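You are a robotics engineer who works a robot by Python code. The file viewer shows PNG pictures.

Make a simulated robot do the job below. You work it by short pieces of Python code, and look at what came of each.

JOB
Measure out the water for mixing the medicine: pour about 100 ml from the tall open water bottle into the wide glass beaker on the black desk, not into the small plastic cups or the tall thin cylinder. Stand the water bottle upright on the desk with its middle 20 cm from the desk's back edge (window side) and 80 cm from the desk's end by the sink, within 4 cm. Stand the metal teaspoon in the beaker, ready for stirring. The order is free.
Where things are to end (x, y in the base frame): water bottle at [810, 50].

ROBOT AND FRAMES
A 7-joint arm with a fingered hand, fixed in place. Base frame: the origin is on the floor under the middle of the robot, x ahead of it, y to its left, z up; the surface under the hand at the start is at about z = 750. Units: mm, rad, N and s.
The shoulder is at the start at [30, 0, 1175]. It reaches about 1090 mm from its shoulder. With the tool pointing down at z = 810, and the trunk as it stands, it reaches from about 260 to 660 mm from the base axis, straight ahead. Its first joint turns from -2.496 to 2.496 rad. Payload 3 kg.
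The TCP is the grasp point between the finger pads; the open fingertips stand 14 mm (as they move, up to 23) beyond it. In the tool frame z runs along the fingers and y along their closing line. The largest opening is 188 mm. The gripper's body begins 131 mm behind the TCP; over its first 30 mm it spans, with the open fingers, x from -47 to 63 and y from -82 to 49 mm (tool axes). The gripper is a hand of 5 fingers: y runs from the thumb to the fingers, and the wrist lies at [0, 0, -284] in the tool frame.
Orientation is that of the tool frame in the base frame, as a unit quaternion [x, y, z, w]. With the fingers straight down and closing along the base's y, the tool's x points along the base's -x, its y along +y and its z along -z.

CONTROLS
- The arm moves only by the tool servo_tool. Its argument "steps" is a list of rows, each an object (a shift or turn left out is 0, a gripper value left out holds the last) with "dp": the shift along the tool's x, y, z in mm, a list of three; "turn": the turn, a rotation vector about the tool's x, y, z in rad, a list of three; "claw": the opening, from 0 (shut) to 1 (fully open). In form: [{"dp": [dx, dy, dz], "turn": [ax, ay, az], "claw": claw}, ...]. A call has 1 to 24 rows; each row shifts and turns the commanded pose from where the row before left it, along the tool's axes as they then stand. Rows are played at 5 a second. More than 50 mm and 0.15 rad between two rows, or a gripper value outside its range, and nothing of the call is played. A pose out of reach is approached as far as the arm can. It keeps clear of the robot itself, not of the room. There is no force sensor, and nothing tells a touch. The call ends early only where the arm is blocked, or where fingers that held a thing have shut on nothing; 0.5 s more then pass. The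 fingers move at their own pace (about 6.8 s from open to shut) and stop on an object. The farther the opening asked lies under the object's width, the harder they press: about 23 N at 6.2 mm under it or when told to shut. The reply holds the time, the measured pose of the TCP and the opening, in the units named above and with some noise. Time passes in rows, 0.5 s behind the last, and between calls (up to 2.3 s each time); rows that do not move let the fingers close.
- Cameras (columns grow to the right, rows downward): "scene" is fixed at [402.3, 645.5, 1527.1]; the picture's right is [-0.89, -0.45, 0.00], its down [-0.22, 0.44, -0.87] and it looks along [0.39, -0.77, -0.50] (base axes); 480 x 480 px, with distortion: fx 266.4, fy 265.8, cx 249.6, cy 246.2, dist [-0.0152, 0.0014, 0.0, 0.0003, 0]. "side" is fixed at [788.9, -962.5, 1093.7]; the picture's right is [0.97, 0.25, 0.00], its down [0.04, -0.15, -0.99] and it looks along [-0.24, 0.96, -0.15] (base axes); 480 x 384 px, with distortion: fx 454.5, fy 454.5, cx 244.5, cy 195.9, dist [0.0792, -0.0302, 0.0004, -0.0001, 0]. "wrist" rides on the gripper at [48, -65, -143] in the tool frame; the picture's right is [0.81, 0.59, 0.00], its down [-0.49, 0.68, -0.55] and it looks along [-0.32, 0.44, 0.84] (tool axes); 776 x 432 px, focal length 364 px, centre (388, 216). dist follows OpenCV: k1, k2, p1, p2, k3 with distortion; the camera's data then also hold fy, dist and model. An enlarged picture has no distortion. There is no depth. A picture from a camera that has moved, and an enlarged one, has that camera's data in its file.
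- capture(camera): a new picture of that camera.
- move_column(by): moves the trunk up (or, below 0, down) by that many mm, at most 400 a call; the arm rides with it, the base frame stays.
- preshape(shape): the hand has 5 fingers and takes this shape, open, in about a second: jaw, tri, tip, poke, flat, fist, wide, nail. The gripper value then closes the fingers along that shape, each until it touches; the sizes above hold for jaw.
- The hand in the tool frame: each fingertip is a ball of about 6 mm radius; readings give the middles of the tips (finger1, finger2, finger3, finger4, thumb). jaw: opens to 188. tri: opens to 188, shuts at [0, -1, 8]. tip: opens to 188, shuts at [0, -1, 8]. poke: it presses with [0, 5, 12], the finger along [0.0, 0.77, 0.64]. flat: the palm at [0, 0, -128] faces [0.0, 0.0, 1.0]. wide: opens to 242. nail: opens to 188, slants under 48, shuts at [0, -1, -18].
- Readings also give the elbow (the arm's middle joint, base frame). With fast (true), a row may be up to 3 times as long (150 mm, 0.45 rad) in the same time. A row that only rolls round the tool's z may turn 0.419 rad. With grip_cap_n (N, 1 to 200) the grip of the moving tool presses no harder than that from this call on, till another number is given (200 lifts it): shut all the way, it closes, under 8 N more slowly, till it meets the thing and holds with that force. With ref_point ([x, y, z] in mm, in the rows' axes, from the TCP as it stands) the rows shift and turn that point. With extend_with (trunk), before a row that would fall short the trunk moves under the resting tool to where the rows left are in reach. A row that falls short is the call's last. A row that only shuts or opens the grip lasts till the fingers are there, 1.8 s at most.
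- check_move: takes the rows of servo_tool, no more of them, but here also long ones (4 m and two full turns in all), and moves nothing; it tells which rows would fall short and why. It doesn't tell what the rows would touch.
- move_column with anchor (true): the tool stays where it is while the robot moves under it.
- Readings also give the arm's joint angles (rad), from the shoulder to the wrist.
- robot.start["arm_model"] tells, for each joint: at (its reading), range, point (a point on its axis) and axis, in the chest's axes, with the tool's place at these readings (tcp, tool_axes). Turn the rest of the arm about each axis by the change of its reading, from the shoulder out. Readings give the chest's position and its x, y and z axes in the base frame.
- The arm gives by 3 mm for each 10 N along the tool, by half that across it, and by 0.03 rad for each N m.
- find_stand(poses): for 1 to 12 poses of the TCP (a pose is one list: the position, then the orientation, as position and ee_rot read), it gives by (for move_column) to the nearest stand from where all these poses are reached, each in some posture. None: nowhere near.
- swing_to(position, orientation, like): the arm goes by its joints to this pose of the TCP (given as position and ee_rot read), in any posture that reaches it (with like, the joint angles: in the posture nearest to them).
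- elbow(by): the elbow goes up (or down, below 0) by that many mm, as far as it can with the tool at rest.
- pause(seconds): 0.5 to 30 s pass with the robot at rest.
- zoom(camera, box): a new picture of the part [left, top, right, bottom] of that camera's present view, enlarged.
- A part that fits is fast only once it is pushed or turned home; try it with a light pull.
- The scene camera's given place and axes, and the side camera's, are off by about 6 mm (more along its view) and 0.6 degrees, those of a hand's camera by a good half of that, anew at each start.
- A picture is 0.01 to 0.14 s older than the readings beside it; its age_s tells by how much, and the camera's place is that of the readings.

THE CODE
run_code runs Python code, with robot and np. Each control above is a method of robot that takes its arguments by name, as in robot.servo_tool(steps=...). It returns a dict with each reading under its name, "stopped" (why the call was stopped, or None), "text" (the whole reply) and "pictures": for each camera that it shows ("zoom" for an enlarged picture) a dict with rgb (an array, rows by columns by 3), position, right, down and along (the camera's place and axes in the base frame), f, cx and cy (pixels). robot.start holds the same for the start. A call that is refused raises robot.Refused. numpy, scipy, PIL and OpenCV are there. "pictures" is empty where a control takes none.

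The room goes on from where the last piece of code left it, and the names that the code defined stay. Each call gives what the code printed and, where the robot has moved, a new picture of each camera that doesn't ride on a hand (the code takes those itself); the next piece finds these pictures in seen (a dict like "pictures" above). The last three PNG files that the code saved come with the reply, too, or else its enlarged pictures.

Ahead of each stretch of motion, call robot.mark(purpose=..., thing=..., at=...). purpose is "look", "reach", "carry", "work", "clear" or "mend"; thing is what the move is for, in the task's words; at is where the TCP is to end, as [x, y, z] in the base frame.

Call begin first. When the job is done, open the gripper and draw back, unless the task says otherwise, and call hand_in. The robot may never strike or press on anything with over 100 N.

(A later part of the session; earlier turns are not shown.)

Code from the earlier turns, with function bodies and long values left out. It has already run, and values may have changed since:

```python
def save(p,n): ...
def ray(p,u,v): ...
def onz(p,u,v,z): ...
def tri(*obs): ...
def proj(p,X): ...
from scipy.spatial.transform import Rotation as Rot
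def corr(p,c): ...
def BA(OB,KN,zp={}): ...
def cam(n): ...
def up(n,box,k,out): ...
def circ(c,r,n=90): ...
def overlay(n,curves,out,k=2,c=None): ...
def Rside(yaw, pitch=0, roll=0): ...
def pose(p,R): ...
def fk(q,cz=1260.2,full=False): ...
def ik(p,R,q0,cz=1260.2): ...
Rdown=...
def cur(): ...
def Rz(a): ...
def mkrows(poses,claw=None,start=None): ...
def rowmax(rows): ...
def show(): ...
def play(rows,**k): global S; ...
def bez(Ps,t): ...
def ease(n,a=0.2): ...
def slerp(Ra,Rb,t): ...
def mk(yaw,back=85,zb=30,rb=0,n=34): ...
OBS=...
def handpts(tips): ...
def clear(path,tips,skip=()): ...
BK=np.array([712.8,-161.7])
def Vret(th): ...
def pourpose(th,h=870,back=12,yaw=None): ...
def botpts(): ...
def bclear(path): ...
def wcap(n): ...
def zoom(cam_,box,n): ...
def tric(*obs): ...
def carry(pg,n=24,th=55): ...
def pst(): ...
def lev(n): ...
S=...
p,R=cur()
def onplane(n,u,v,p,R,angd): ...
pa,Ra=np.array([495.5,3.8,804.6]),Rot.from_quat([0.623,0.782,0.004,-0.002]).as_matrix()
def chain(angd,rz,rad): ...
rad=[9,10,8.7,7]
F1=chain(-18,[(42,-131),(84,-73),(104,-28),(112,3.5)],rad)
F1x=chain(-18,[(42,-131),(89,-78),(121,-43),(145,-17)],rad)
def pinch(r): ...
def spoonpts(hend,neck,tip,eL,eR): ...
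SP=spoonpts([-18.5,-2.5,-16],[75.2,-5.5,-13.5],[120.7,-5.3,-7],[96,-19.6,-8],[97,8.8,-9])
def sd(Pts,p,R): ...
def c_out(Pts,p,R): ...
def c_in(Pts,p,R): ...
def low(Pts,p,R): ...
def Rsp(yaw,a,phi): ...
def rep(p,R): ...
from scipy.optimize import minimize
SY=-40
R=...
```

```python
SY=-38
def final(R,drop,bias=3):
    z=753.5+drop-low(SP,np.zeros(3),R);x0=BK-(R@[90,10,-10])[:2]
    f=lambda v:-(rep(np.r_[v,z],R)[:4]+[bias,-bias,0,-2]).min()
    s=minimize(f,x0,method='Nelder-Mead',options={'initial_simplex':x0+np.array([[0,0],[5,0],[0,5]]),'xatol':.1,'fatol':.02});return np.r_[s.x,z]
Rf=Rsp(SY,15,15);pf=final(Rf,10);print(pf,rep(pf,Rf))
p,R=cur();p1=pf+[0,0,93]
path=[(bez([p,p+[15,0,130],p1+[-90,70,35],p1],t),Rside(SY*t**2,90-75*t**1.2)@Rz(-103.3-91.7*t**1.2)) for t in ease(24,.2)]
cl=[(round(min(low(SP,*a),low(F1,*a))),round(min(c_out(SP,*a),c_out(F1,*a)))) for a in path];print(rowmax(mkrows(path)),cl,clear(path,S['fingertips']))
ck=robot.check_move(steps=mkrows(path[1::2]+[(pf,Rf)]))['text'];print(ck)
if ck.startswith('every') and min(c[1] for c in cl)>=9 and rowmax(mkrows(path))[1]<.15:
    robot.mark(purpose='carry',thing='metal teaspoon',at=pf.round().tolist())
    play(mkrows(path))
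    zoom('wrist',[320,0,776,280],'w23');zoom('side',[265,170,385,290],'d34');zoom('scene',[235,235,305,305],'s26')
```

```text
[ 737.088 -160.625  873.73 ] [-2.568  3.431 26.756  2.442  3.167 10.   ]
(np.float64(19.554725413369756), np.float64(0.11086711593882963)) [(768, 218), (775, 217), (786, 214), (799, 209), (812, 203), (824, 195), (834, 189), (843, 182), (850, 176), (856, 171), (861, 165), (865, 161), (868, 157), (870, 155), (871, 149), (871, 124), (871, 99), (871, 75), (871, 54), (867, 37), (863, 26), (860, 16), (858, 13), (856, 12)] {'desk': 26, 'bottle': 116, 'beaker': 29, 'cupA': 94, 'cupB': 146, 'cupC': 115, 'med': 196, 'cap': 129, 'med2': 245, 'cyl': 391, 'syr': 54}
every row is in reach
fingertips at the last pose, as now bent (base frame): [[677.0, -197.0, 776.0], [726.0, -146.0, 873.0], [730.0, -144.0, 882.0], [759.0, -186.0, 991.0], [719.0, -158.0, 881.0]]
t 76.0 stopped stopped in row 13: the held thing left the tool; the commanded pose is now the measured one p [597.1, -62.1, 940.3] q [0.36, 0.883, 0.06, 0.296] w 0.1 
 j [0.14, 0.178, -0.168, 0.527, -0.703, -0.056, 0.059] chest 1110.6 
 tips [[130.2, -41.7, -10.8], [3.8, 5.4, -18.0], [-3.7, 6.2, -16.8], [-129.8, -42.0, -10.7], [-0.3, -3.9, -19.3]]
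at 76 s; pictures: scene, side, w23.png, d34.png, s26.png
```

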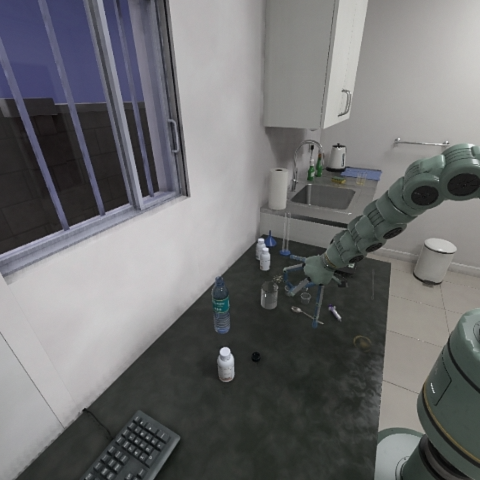

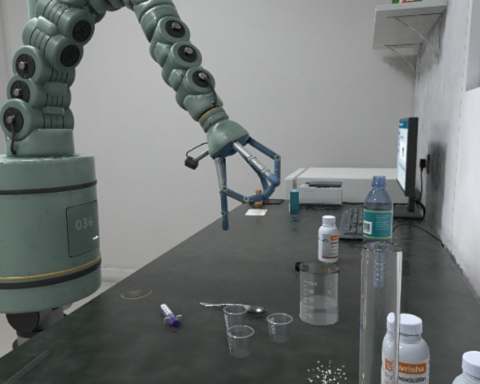

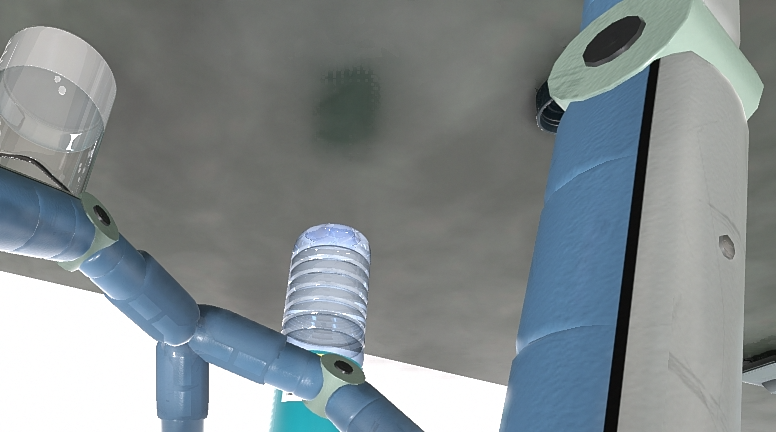

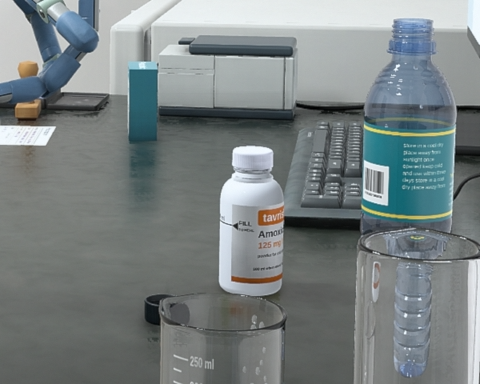

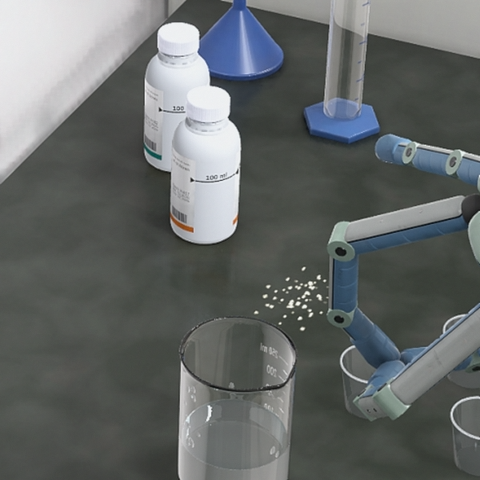

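```python
zoom('scene',[268,262,348,342],'s27');zoom('side',[150,270,300,384],'d35');wcap('w24')
```

```text
at 76 s; pictures: s27.png, d35.png, w24.png
```

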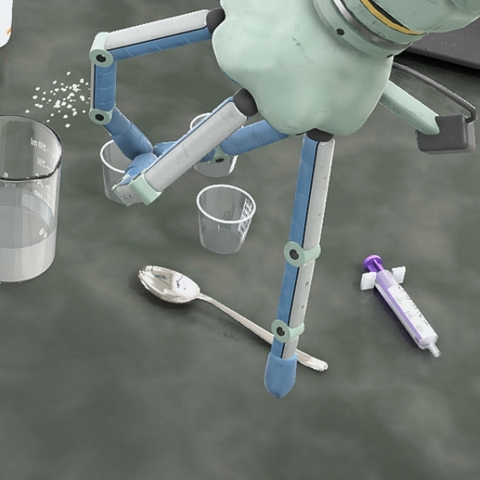

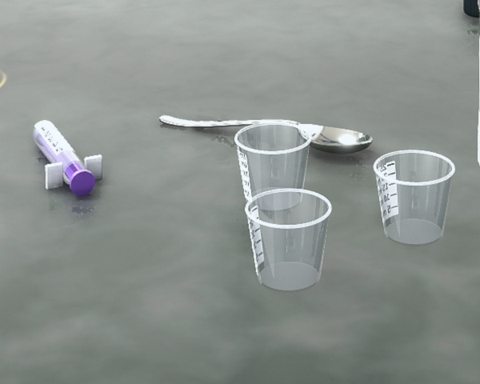

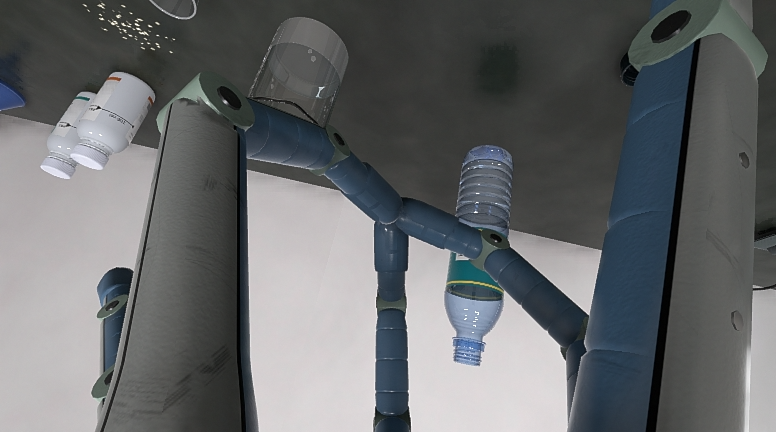

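```python
zoom('scene',[286,294,330,338],'s28');zoom('side',[194,280,274,340],'d36');up('s28',(0,60,480,400),2,'s28.png');up('d36',(0,80,480,300),3,'d36.png')
```

```text
at 76 s; pictures: s28.png, d36.png
```

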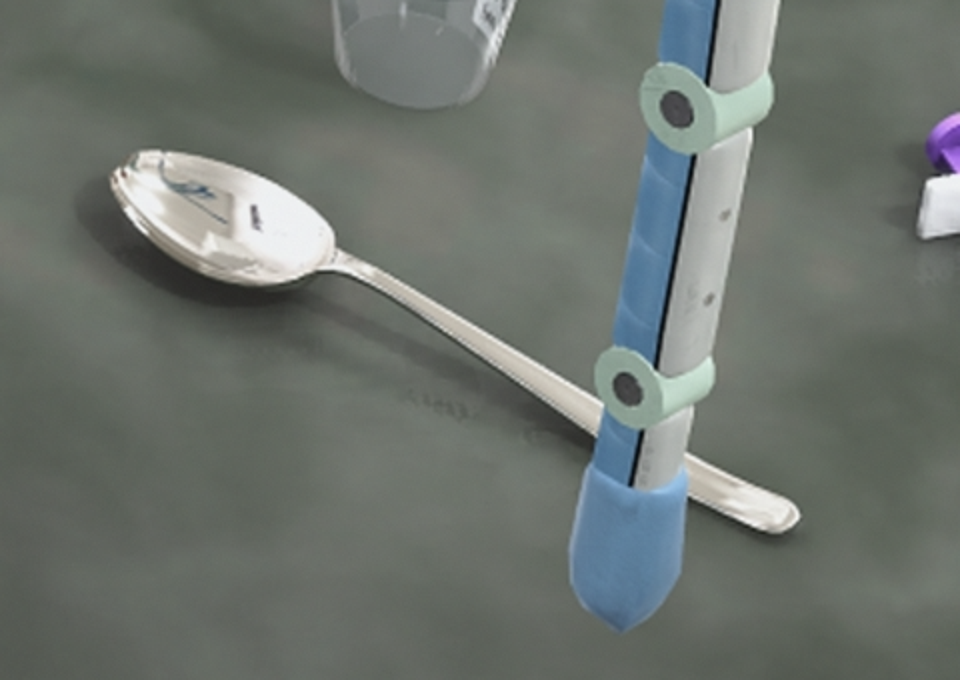

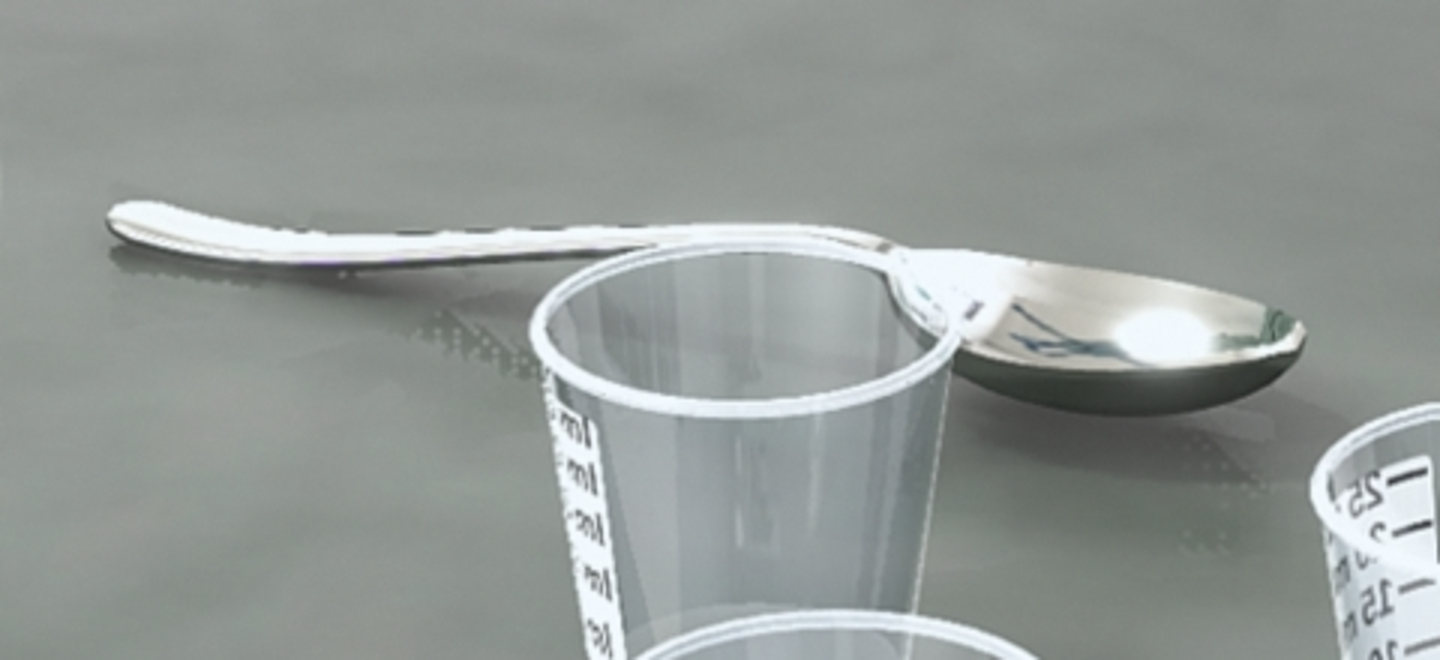

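```python
he,e1=tric(('s28',796/2,60+524/2),('d36',108/3,80+214/3));bt,e2=tric(('s28',118/2,60+166/2),('d36',1304/3,80+322/3));nk,e3=tric(('s28',335/2,60+258/2),('d36',890/3,80+250/3))
print(he,e1,bt,e2,nk,e3,np.linalg.norm(bt-he))
dv=bt-he;dv[2]=0;dv/=np.linalg.norm(dv);ang=np.degrees(np.arctan2(dv[1],dv[0]));nv=np.array([-dv[1],dv[0],0]);print(ang)
for u,v in [(130,218),(200,232),(300,243),(400,246),(500,241),(600,238),(700,234),(800,232),(1110,410)]:
    o,d=ray(cam('d36'),u/3,80+v/3);X=o+d*((he-o)@nv)/(d@nv);print(round((X-he)@dv,1),round(X[2],1))
tipsT=[[137,-45,-17],[10,14,8],[-10,14,8],[-137,-45,-17],[0,-17,8]]
OBS['beaker']=(712.8,-161.7,34.3,845);OBS['syr']=(465,-245,20,768);OBS['syr2']=(430,-205,20,768)
for da in [0,10,20,170,180,190]:
    Rs=Rdown(ang+da);ps=he+45*dv+1.3*Rs[:,1];ps[2]=764.5
    print(da,ps,clear([(ps,Rs)],tipsT))
print(clear([cur()],[[137,-45,-17],[59,81,8],[-59,81,8],[-137,-45,-17],[0,-100,8]]))
```

```text
[ 481.838 -151.077  753.343] [0.4, 0.4] [ 618.847 -173.368  763.329] [0.5, 0.5] [ 573.846 -167.052  764.324] [0.1, 0.1] 139.1686947311116
-9.241107088084988
2.2 753.3
10.9 753.1
23.2 753.7
35.4 755.3
47.4 757.7
59.3 759.9
71.1 762.2
82.7 764.3
117.9 750.4
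0 [ 526.046 -159.586  764.5  ] {'desk': 4, 'bottle': 205, 'beaker': 16, 'cupA': 103, 'cupB': 106, 'cupC': 45, 'med': 292, 'cap': 220, 'med2': 297, 'cyl': 419, 'syr': 65, 'syr2': 68}
10 [ 526.272 -159.603  764.5  ] {'desk': 4, 'bottle': 190, 'beaker': 36, 'cupA': 98, 'cupB': 107, 'cupC': 45, 'med': 288, 'cap': 208, 'med2': 309, 'cyl': 418, 'syr': 64, 'syr2': 71}
20 [ 526.497 -159.58   764.5  ] {'desk': 4, 'bottle': 181, 'beaker': 59, 'cupA': 94, 'cupB': 111, 'cupC': 46, 'med': 272, 'cap': 184, 'med2': 306, 'cyl': 420, 'syr': 65, 'syr2': 58}
170 [ 526.683 -157.076  764.5  ] {'desk': 4, 'bottle': 252, 'beaker': 75, 'cupA': 6, 'cupB': 63, 'cupC': 31, 'med': 316, 'cap': 228, 'med2': 233, 'cyl': 358, 'syr': 68, 'syr2': 49}
180 [ 526.463 -157.02   764.5  ] {'desk': 4, 'bottle': 253, 'beaker': 51, 'cupA': 19, 'cupB': 88, 'cupC': 45, 'med': 310, 'cap': 221, 'med2': 238, 'cyl': 373, 'syr': 70, 'syr2': 35}
190 [ 526.237 -157.003  764.5  ] {'desk': 4, 'bottle': 257, 'beaker': 28, 'cupA': 42, 'cupB': 113, 'cupC': 55, 'med': 307, 'cap': 217, 'med2': 249, 'cyl': 391, 'syr': 64, 'syr2': 24}
{'desk': 122, 'bottle': 128, 'beaker': 150, 'cupA': 190, 'cupB': 211, 'cupC': 147, 'med': 175, 'cap': 171, 'med2': 310, 'cyl': 414, 'syr': 175, 'syr2': 174}
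at 76 s; pictures: none, as the robot has not moved
```

```python
Rs=Rdown(ang+2);ps=he+46*dv+1.3*Rs[:,1];ps[2]=764.3
p,R=cur();p1=ps+[-3,0,22]
z=R[:,2];yw=np.degrees(np.arctan2(z[1],z[0]));pt_=np.degrees(np.arcsin(-z[2]));ro=np.degrees(Rot.from_matrix(Rside(yw,pt_).T@R).as_rotvec()[2]);print(yw,pt_,ro)
y1=-18;r1=np.degrees(Rot.from_matrix(Rside(y1,90).T@Rs).as_rotvec()[2]);print(r1)
path=[(bez([p,[545,-110,915],p1+[-20,5,70],p1],t),Rside(yw+(y1-yw)*t,pt_+(90-pt_)*(1-(1-t)**1.6))@Rz(ro+(r1-ro)*t)) for t in ease(24,.15)]
cl=clear(path,tipsT);cl2=clear(path[:19],[[137,-45,-17],[59,81,8],[-59,81,8],[-137,-45,-17],[0,-100,8]])
print(rowmax(mkrows(path)),cl,cl2)
ck=robot.check_move(steps=mkrows(path[1::2]+[(ps,Rs)]))['text'];print(ck)
if ck.startswith('every') and min(cl.values())>=18 and min(cl2.values())>=15 and rowmax(mkrows(path))[1]<.15:
    robot.mark(purpose='mend',thing='metal teaspoon',at=ps.round().tolist())
    S=robot.preshape(shape='tip');show()
    play(mkrows(path,0.115),grip_cap_n=12)
    zoom('wrist',[320,0,660,280],'w25');zoom('side',[185,265,285,335],'d37');zoom('scene',[262,262,337,337],'s29')
```

```text
-10.722019951803826 54.85124028610609 -146.36047535644175
-10.758892911915012
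(np.float64(10.530413977685743), np.float64(0.12350365737539215)) {'desk': 26, 'bottle': 183, 'beaker': 21, 'cupA': 111, 'cupB': 119, 'cupC': 62, 'med': 216, 'cap': 157, 'med2': 302, 'cyl': 405, 'syr': 68, 'syr2': 69} {'desk': 59, 'bottle': 132, 'beaker': 58, 'cupA': 64, 'cupB': 94, 'cupC': 33, 'med': 177, 'cap': 157, 'med2': 285, 'cyl': 405, 'syr': 45, 'syr2': 69}
every row is in reach
fingertips at the last pose, as now bent (base frame): [[662.0, -134.0, 774.0], [531.0, -165.0, 781.0], [523.0, -165.0, 780.0], [404.0, -101.0, 774.0], [528.0, -155.0, 782.0]]
t 76.9 stopped None p [597.1, -62.0, 940.2] q [0.359, 0.883, 0.06, 0.297] w 176.5 
 j [0.14, 0.178, -0.171, 0.527, -0.7, -0.058, 0.061] chest 1110.6 
 tips [[132.1, -42.5, -13.2], [57.8, 80.5, 8.8], [-56.2, 76.7, 8.9], [-138.0, -44.8, -18.4], [-0.2, -96.9, 8.9]]
t 82.2 stopped None p [524.9, -159.8, 784.8] q [0.998, -0.063, -0.003, -0.001] w 21.2 
 j [0.225, 0.365, 0.082, 0.319, -0.106, 0.257, 1.401] chest 1110.6 
 tips [[138.9, -44.4, -18.7], [9.7, 13.9, 8.3], [-10.1, 14.4, 8.3], [-138.0, -45.3, -19.2], [-0.4, -17.1, 8.5]]
at 82 s; pictures: scene, side, w25.png, d37.png, s29.png
```

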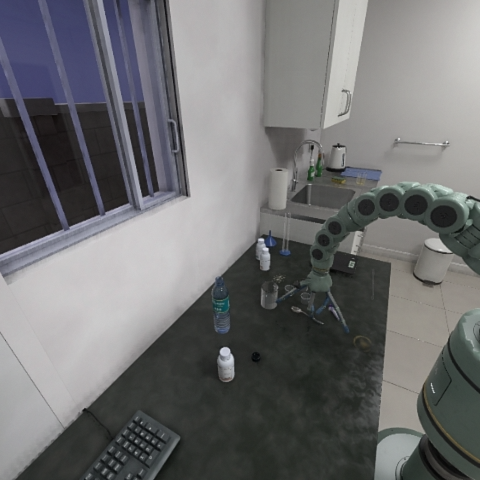

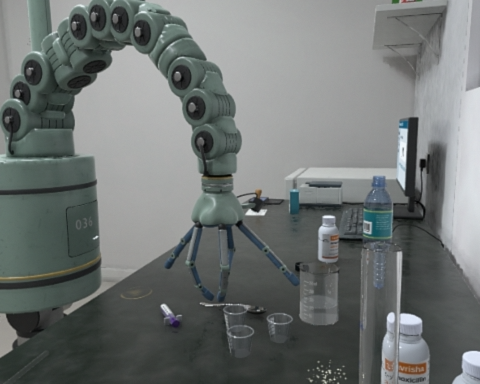

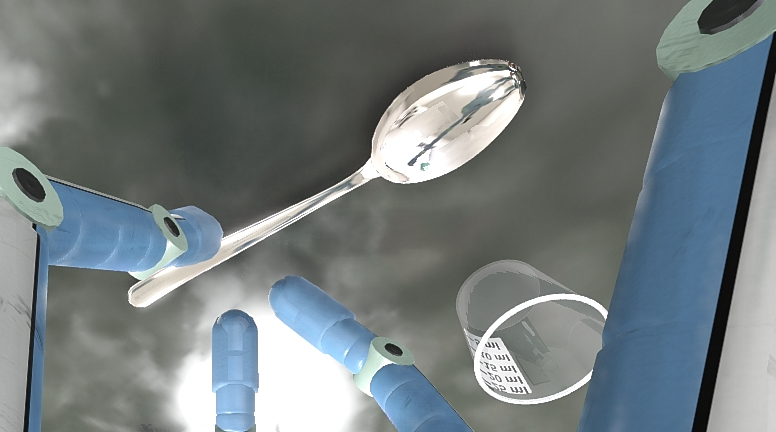

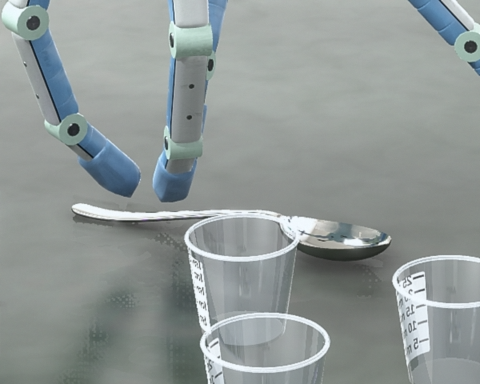

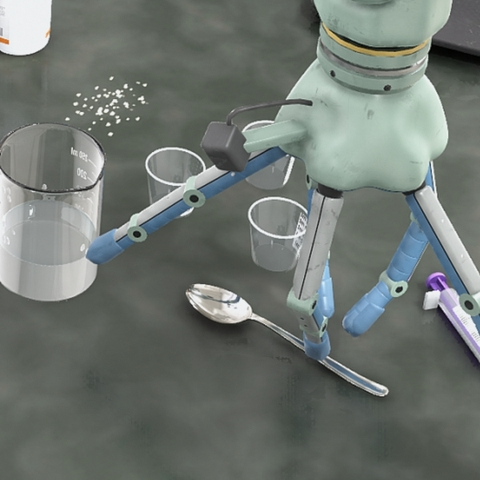

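```python
p,R=cur()
h2,e=tric(('w25',130,300),('d37',72,207),('s29',387,393));print(R.T@(h2-p),e,R.T@(he-p))
n2,e=tric(('w25',375,167),('d37',281,217),('s29',251,314));print(R.T@(n2-p),e,R.T@(nk-p))
d=R.T@(ps+[0,0,.3]-p);print(d)
play([{'dp':(d*f).tolist()} for f in (.2,.3,.25,.17,.08)])
zoom('wrist',[330,60,600,260],'w26');zoom('side',[194,280,244,320],'d38');zoom('scene',[295,298,335,338],'s30')
```

```text
[-43.113  -4.361  32.414] [2.5, 1.5, 1.3] [-43.624  -3.188  31.729]
[50.365  0.059 20.215] [1.9, 0.8, 1.4] [49.594  1.072 20.172]
[ 2.278 -0.287 20.187]
t 83.5 stopped None p [527.3, -159.1, 766.8] q [0.998, -0.062, -0.003, -0.001] w 21.2 
 j [0.218, 0.382, 0.084, 0.314, -0.099, 0.246, 1.396] chest 1110.6 
 tips [[138.9, -44.4, -18.7], [9.7, 13.9, 8.3], [-10.1, 14.4, 8.3], [-138.0, -45.3, -19.2], [-0.4, -17.1, 8.5]]
at 83 s; pictures: scene, side, w26.png, d38.png, s30.png
```

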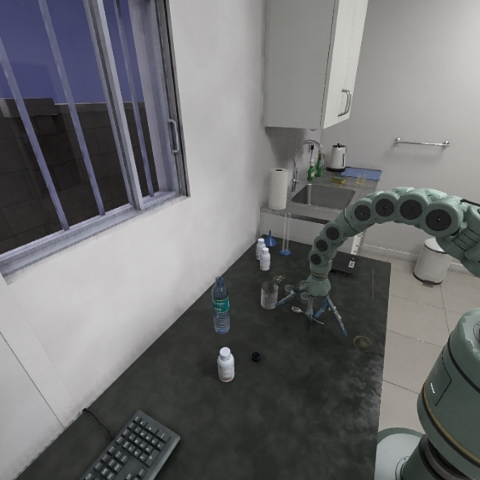

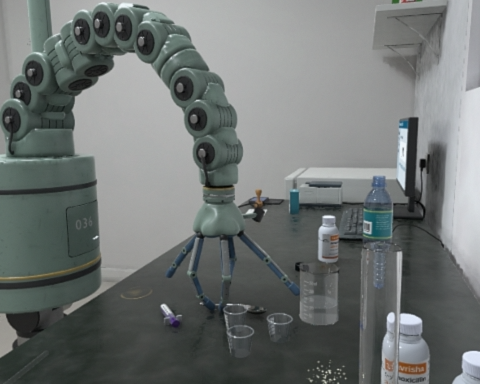

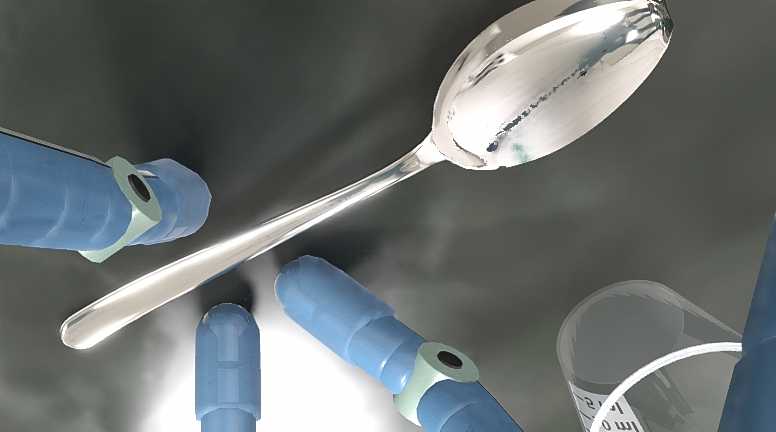

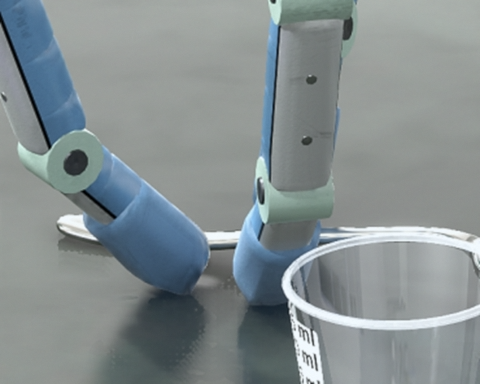

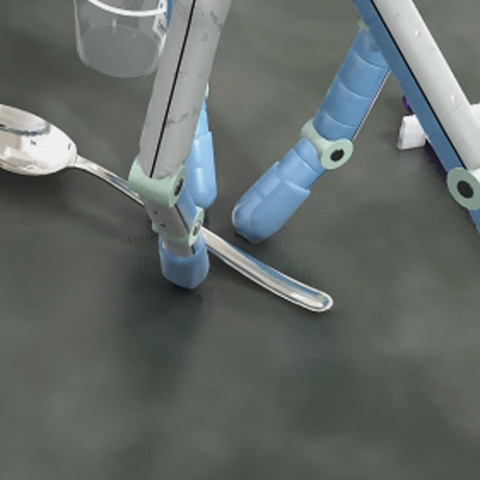

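```python
play([{'dp':[0,0,-3.5],'turn':[0,0,-0.025]},{'dp':[3.5,0.3,0],'turn':[0,0,-0.03]},{'dp':[3.5,0.3,0.6],'turn':[0,0,-0.012]},{'dp':[0,0,1.1]}])
zoom('side',[194,280,244,320],'d39')
if S['position'][2]<767.4:
    play([{'claw':0},{}],grip_cap_n=10)
zoom('wrist',[330,60,600,260],'w27');zoom('side',[194,280,244,320],'d40');zoom('scene',[290,296,330,336],'s31')
```

```text
t 84.5 stopped None p [533.5, -159.9, 766.3] q [0.999, -0.031, -0.003, -0.002] w 21.2 
 j [0.211, 0.387, 0.087, 0.3, -0.096, 0.26, 1.332] chest 1110.6 
 tips [[138.9, -44.4, -18.7], [9.7, 13.9, 8.3], [-10.1, 14.4, 8.3], [-138.0, -45.3, -19.2], [-0.4, -17.1, 8.5]]
t 86.2 stopped None p [533.1, -159.6, 768.3] q [0.999, -0.033, -0.003, -0.002] w 2.7 
 j [0.211, 0.387, 0.087, 0.302, -0.096, 0.26, 1.333] chest 1110.7 
 tips [[119.7, -39.0, -3.2], [5.2, 7.0, 7.8], [-3.8, 4.5, 7.9], [-119.1, -39.0, -3.2], [-0.1, -3.8, 6.1]]
at 86 s; pictures: scene, side, w27.png, d40.png, s31.png
```

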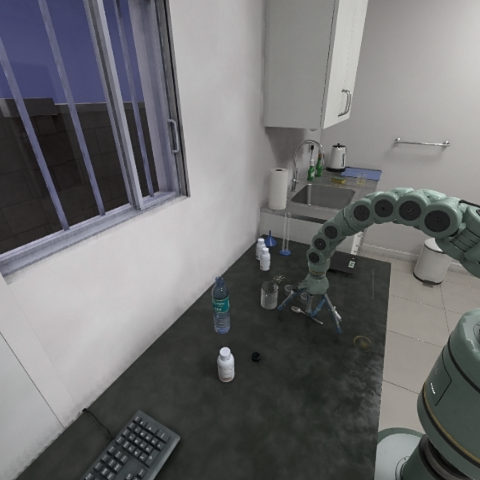

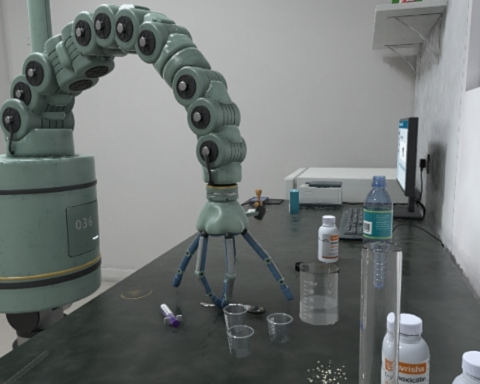

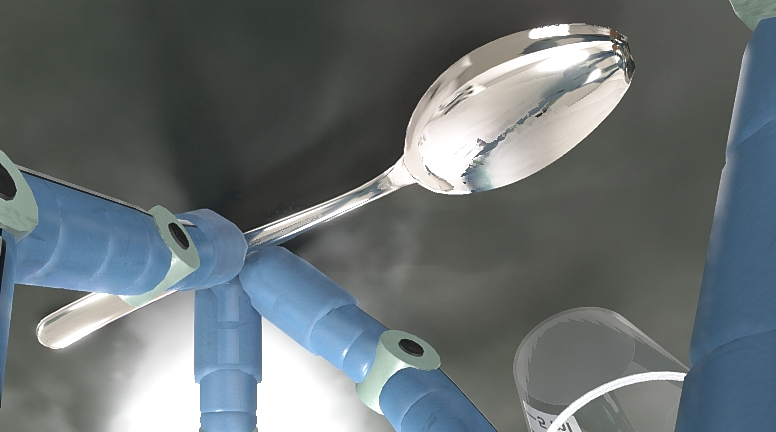

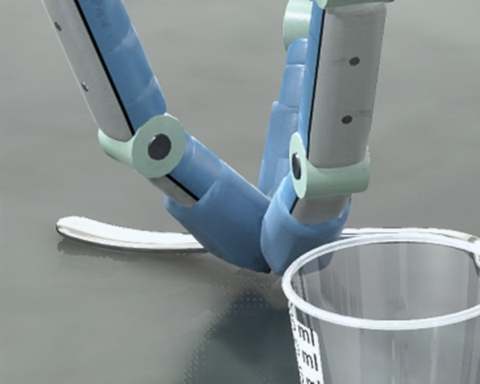

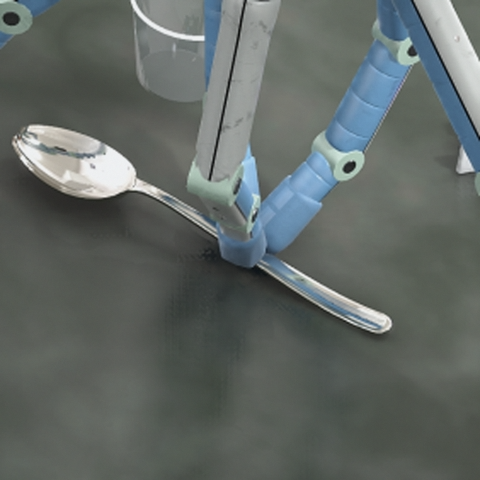

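```python
zoom('wrist',[355,140,445,215],'w28');zoom('side',[208,292,236,316],'d41');zoom('scene',[300,306,320,326],'s32')
p,R=cur();tp=p+np.array(S['fingertips'])@R.T;print(tp)
hl=np.array([he+dv*s_+[0,0,z_-he[2]] for s_,z_ in zip(np.arange(0,90,3),np.interp(np.arange(0,90,3),[2,11,23,35,47,59,71,83],[753.3,753.1,753.7,755.3,757.7,759.9,762.2,764.3]))])
print(((hl-p)@R)[14:22])
overlay('w28',[tp,hl],'o1.png');overlay('d41',[tp,hl],'o2.png');overlay('s32',[tp,hl],'o3.png')
```

```text
[[ 655.13  -128.597  770.914]
 [ 537.781 -166.895  760.442]
 [ 528.965 -163.806  760.406]
 [ 416.855 -112.84   772.378]
 [ 533.215 -155.776  762.215]]
[[-9.831 -1.083 11.665]
 [-6.849 -0.8   11.045]
 [-3.866 -0.517 10.443]
 [-0.883 -0.234  9.873]
 [ 2.1    0.049  9.304]
 [ 5.083  0.332  8.734]
 [ 8.066  0.615  8.157]
 [11.049  0.898  7.562]]
at 86 s; pictures: o1.png, o2.png, o3.png
```

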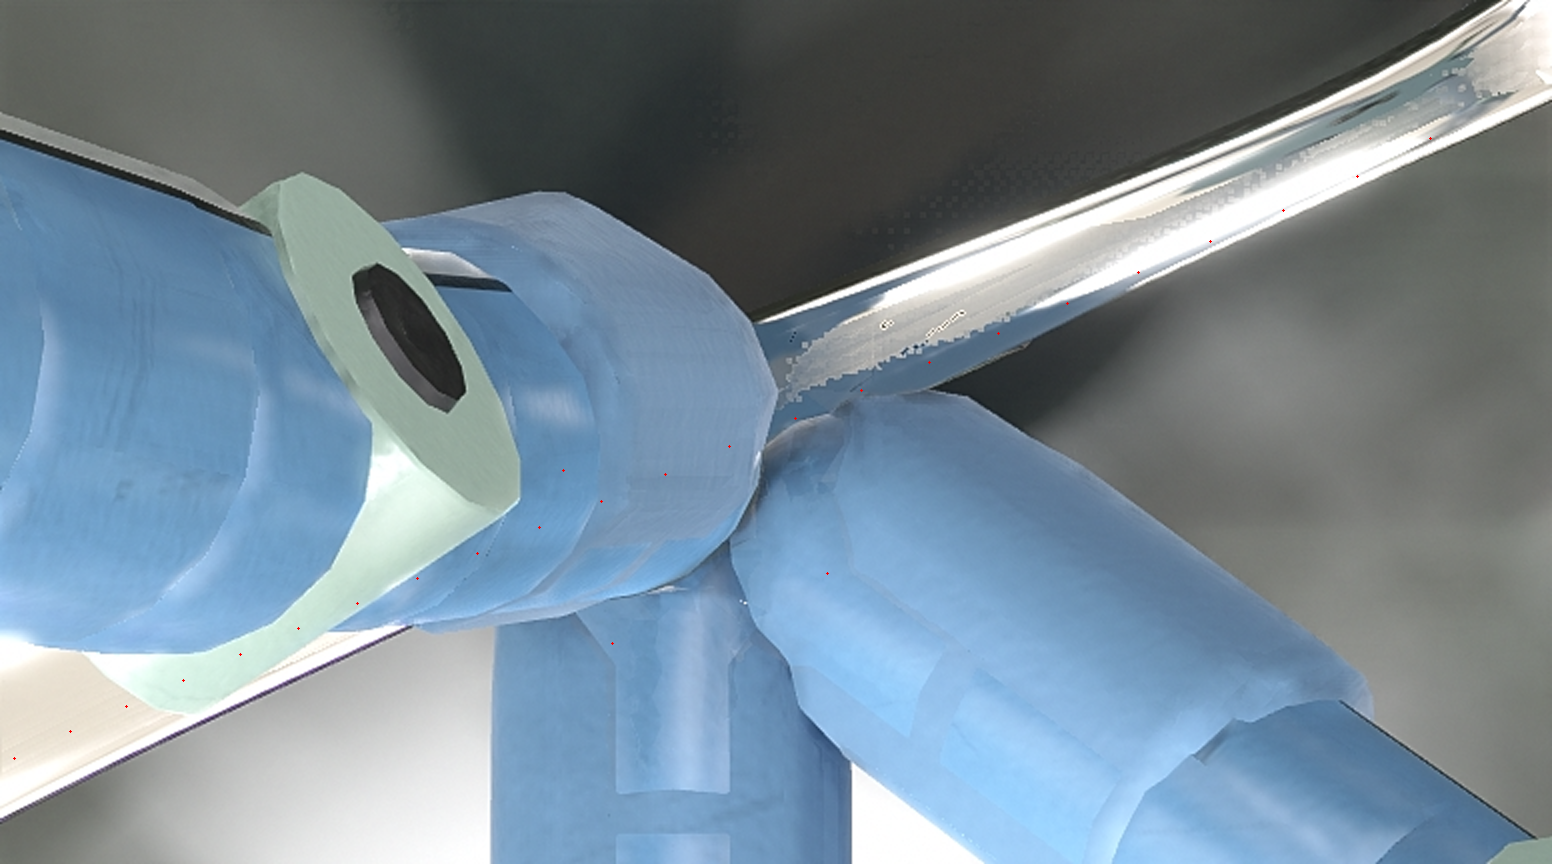

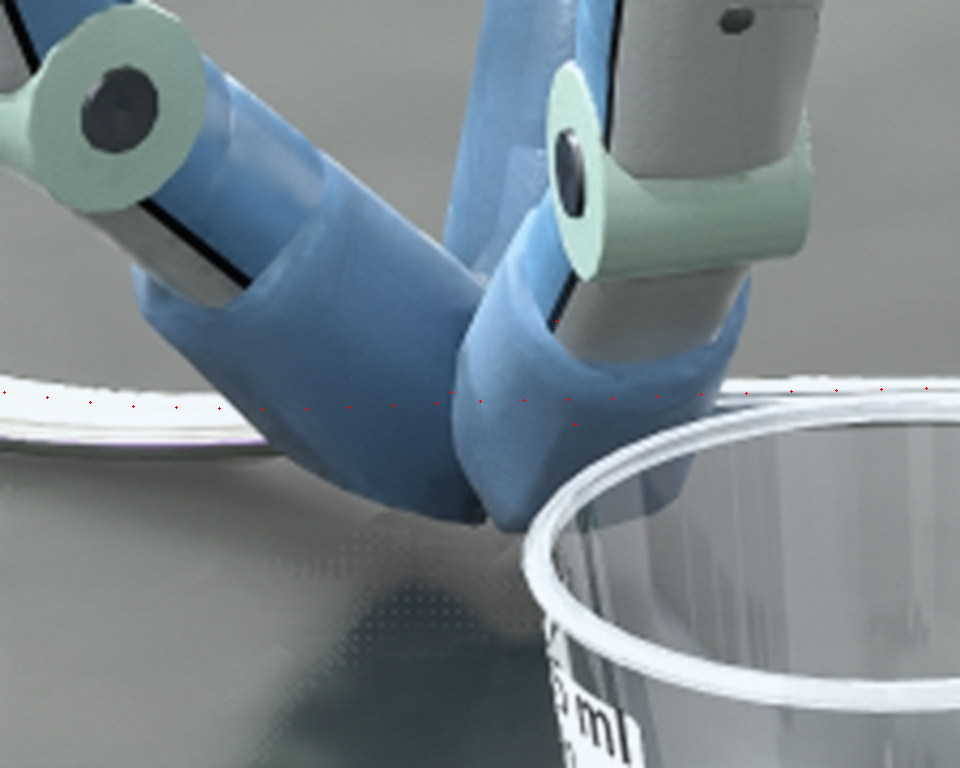

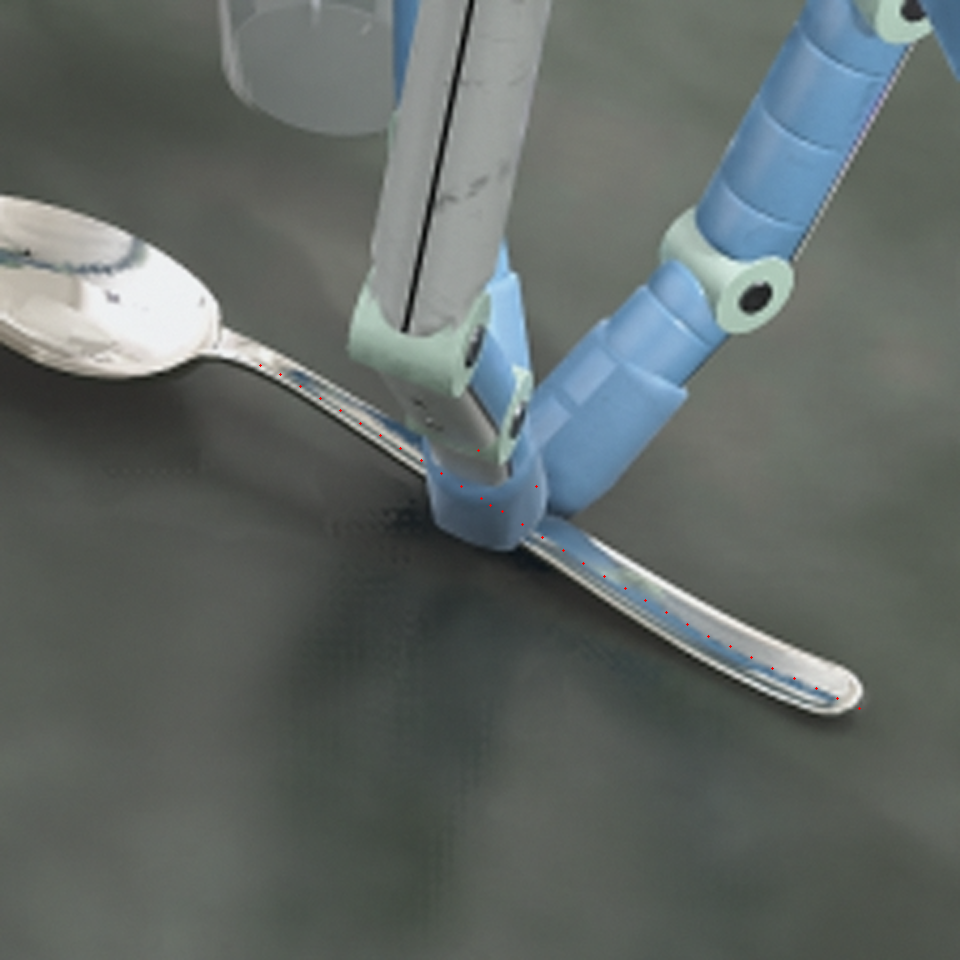

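```python
Rs=Rdown(ang);ps=he+41*dv+1.6*Rs[:,1];ps[2]=739
robot.mark(purpose='mend',thing='metal teaspoon',at=ps.round().tolist())
p,R=cur();p1=ps.copy();p1[2]=828
path=[(bez([p,p+[-8,0,15],p1+[0,0,-25],p1],t),slerp(R,Rdown(ang+3),t)) for t in ease(6,.3)]
op=[[139,-45,-18],[59,81,8],[-59,81,8],[-137,-45,-17],[0,-100,8]]
print(clear(path,tipsT),clear(path[-1:],op))
play([{'claw':0.11}]+mkrows(path),grip_cap_n=5)
zoom('scene',[262,262,337,337],'s33')
```

```text
{'desk': 12, 'bottle': 193, 'beaker': 22, 'cupA': 100, 'cupB': 108, 'cupC': 49, 'med': 289, 'cap': 221, 'med2': 306, 'cyl': 415, 'syr': 69, 'syr2': 72} {'desk': 68, 'bottle': 201, 'beaker': 23, 'cupA': 77, 'cupB': 72, 'cupC': 32, 'med': 288, 'cap': 191, 'med2': 289, 'cyl': 391, 'syr': 52, 'syr2': 55}
t 88.9 stopped None p [521.6, -159.4, 826.5] q [0.999, -0.049, 0.004, 0.0] w 20.2 
 j [0.234, 0.33, 0.077, 0.333, -0.112, 0.271, 1.386] chest 1110.6 
 tips [[137.7, -44.8, -18.2], [9.2, 13.2, 7.1], [-9.4, 13.7, 7.7], [-138.1, -45.5, -18.4], [-0.4, -16.2, 7.9]]
at 89 s; pictures: scene, side, s33.png
```

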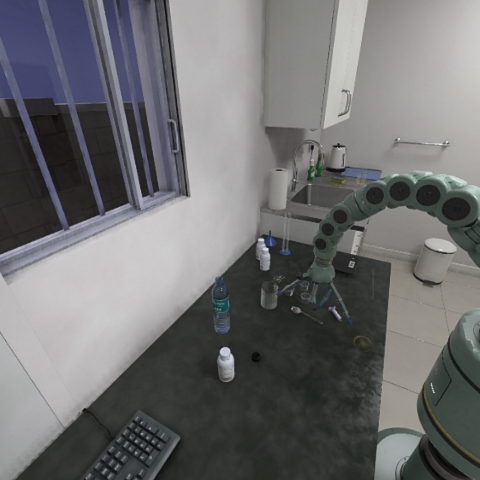

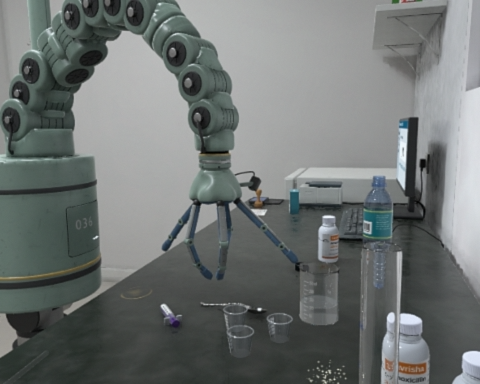

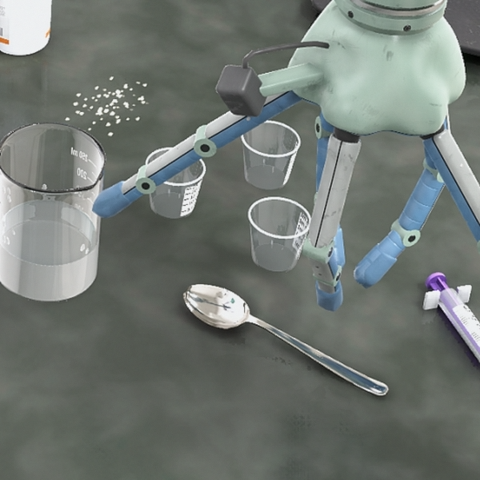

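```python
he=onz(cam('s33'),387,391.5,753.3);bt=onz(cam('s33'),185,292,763.3);dv=bt-he;dv[2]=0;dv/=np.linalg.norm(dv);ang=np.degrees(np.arctan2(dv[1],dv[0]));print(he,bt,ang)
Rs=Rdown(ang);ps=he+41*dv+1.6*Rs[:,1];ps[2]=739
S=robot.preshape(shape='nail')
p,R=cur();p1=ps.copy();p1[2]=780
ts=ease(17,.25)**1.7
play([{'claw':0.1}]+mkrows([(p+(p1-p)*t,slerp(R,Rs,t)) for t in ts]),grip_cap_n=12)
zoom('wrist',[320,0,660,280],'w29');zoom('side',[194,270,274,330],'d42');zoom('scene',[282,286,334,338],'s34')
```

```text
[ 482.441 -152.322  753.3  ] [ 618.72  -169.167  763.3  ] -7.046437776084254
t 96.8 stopped None p [523.8, -161.1, 779.0] q [0.998, -0.062, 0.001, -0.001] w 18.9 
 j [0.232, 0.367, 0.079, 0.325, -0.101, 0.244, 1.401] chest 1110.6 
 tips [[137.6, -45.5, -17.5], [9.5, 12.1, -19.0], [-9.2, 12.2, -19.3], [-138.6, -45.4, -18.8], [-0.7, -14.5, -19.4]]
at 97 s; pictures: scene, side, w29.png, d42.png, s34.png
```

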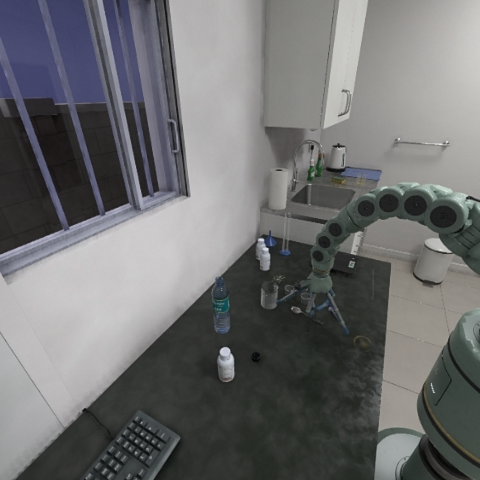

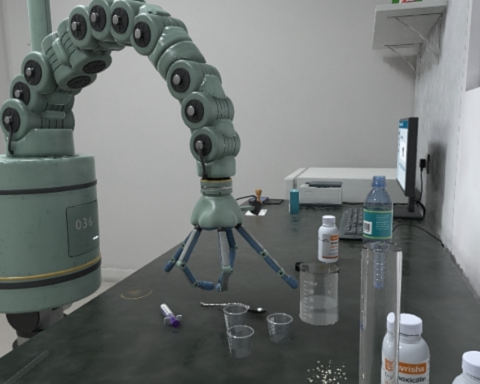

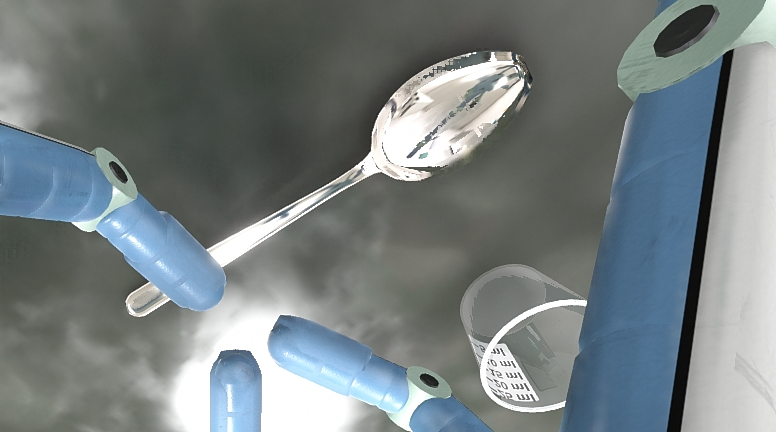

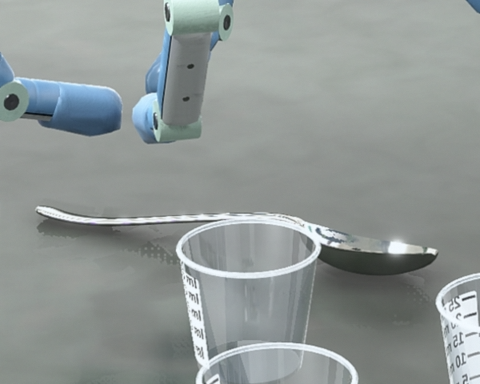

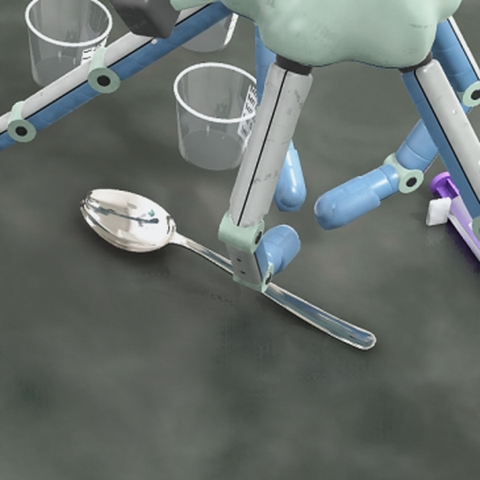

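```python
p,R=cur()
h2,e=tric(('w29',127,309),('d42',36,209),('s34',375,344));print(h2,R.T@(h2-p),e)
n2,e=tric(('w29',375,162),('d42',309,225),('s34',173,235));print(n2,R.T@(n2-p),e)
b2,e=tric(('w29',527,64),('d42',438,252),('s34',82,200));print(b2,R.T@(b2-p),e)
dv=n2-h2;dv[2]=0;dv/=np.linalg.norm(dv);nv=np.array([-dv[1],dv[0],0]);print(np.degrees(np.arctan2(dv[1],dv[0])))
for u,v in [(45,211),(70,217.5),(100,220.5),(130,220.5),(160,219.5),(190,218),(220,216.5)]:
    o,d=ray(cam('d42'),u,v);X=o+d*((h2-o)@nv)/(d@nv);print(round((X-h2)@dv,1),round(X[2],1))
zoom('side',[196,292,244,318],'d43');up('d43',(0,80,480,300),3,'d43.png')
```

```text
[ 482.449 -150.875  753.399] [-42.346  -4.975  25.532] [2.0, 1.1, 1.0]
[ 576.787 -164.575  763.147] [52.98  -3.076 15.959] [1.0, 0.7, 1.6]
[ 620.31  -171.192  760.945] [96.983 -1.892 18.24 ] [0.9, 0.3, 0.7]
-8.263094381648228
2.1 753.5
11.3 752.6
22.3 753.2
33.2 754.9
44.0 756.8
54.7 758.9
65.3 761.0
at 97 s; pictures: d43.png
```

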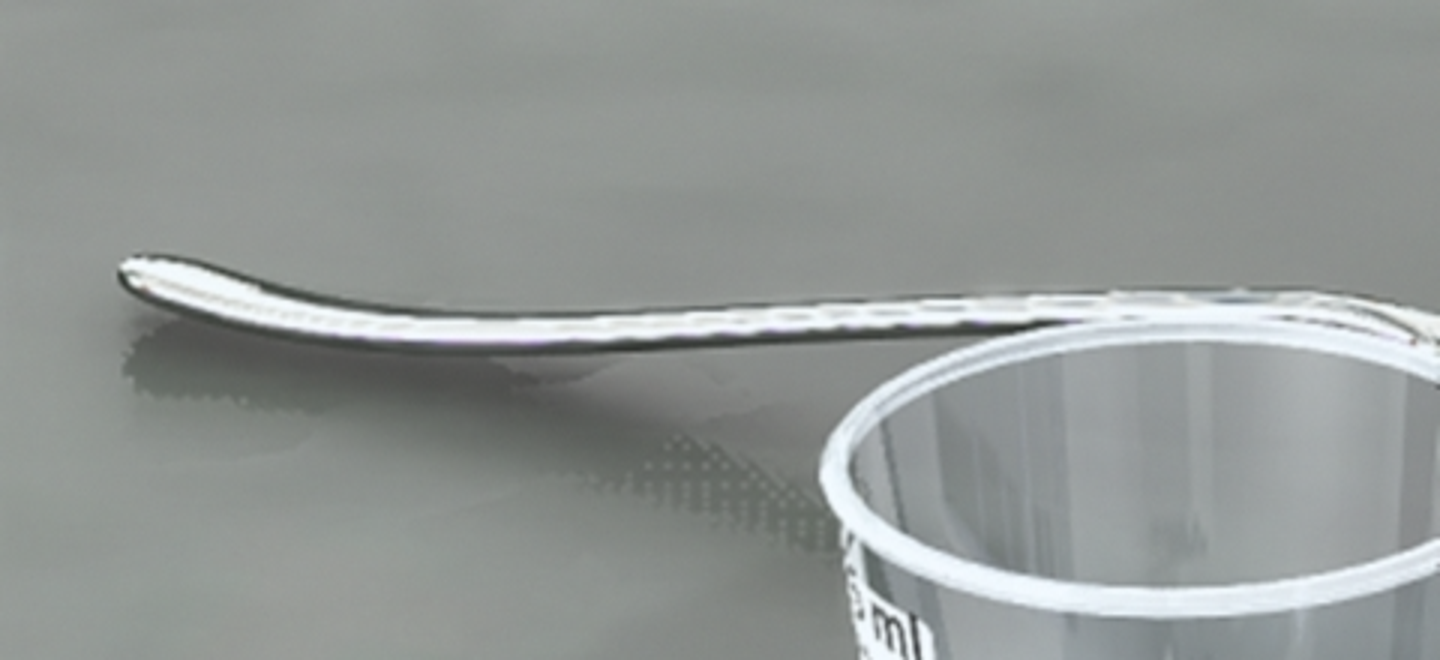

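```python
pt=p+R@[-2.5,-2.3,0];pt[2]=738.0
play(mkrows([(p+(pt-p)*np.array([min(1,1.6*t)]*2+[t]),slerp(R,Rdown(-8.2),min(1,1.6*t))) for t in (.1,.3,.53,.73,.87,.95,1)]))
zoom('wrist',[330,60,600,260],'w30');zoom('side',[184,276,254,326],'d44');zoom('scene',[286,292,336,342],'s35')
```

```text
t 98.4 stopped None p [521.4, -157.3, 739.1] q [0.997, -0.074, -0.002, 0.002] w 18.9 
 j [0.225, 0.4, 0.075, 0.318, -0.091, 0.225, 1.426] chest 1110.6 
 tips [[138.1, -45.2, -18.3], [9.5, 12.1, -19.0], [-9.2, 12.2, -19.3], [-138.6, -45.4, -18.8], [-0.7, -14.5, -19.4]]
at 98 s; pictures: scene, side, w30.png, d44.png, s35.png
```

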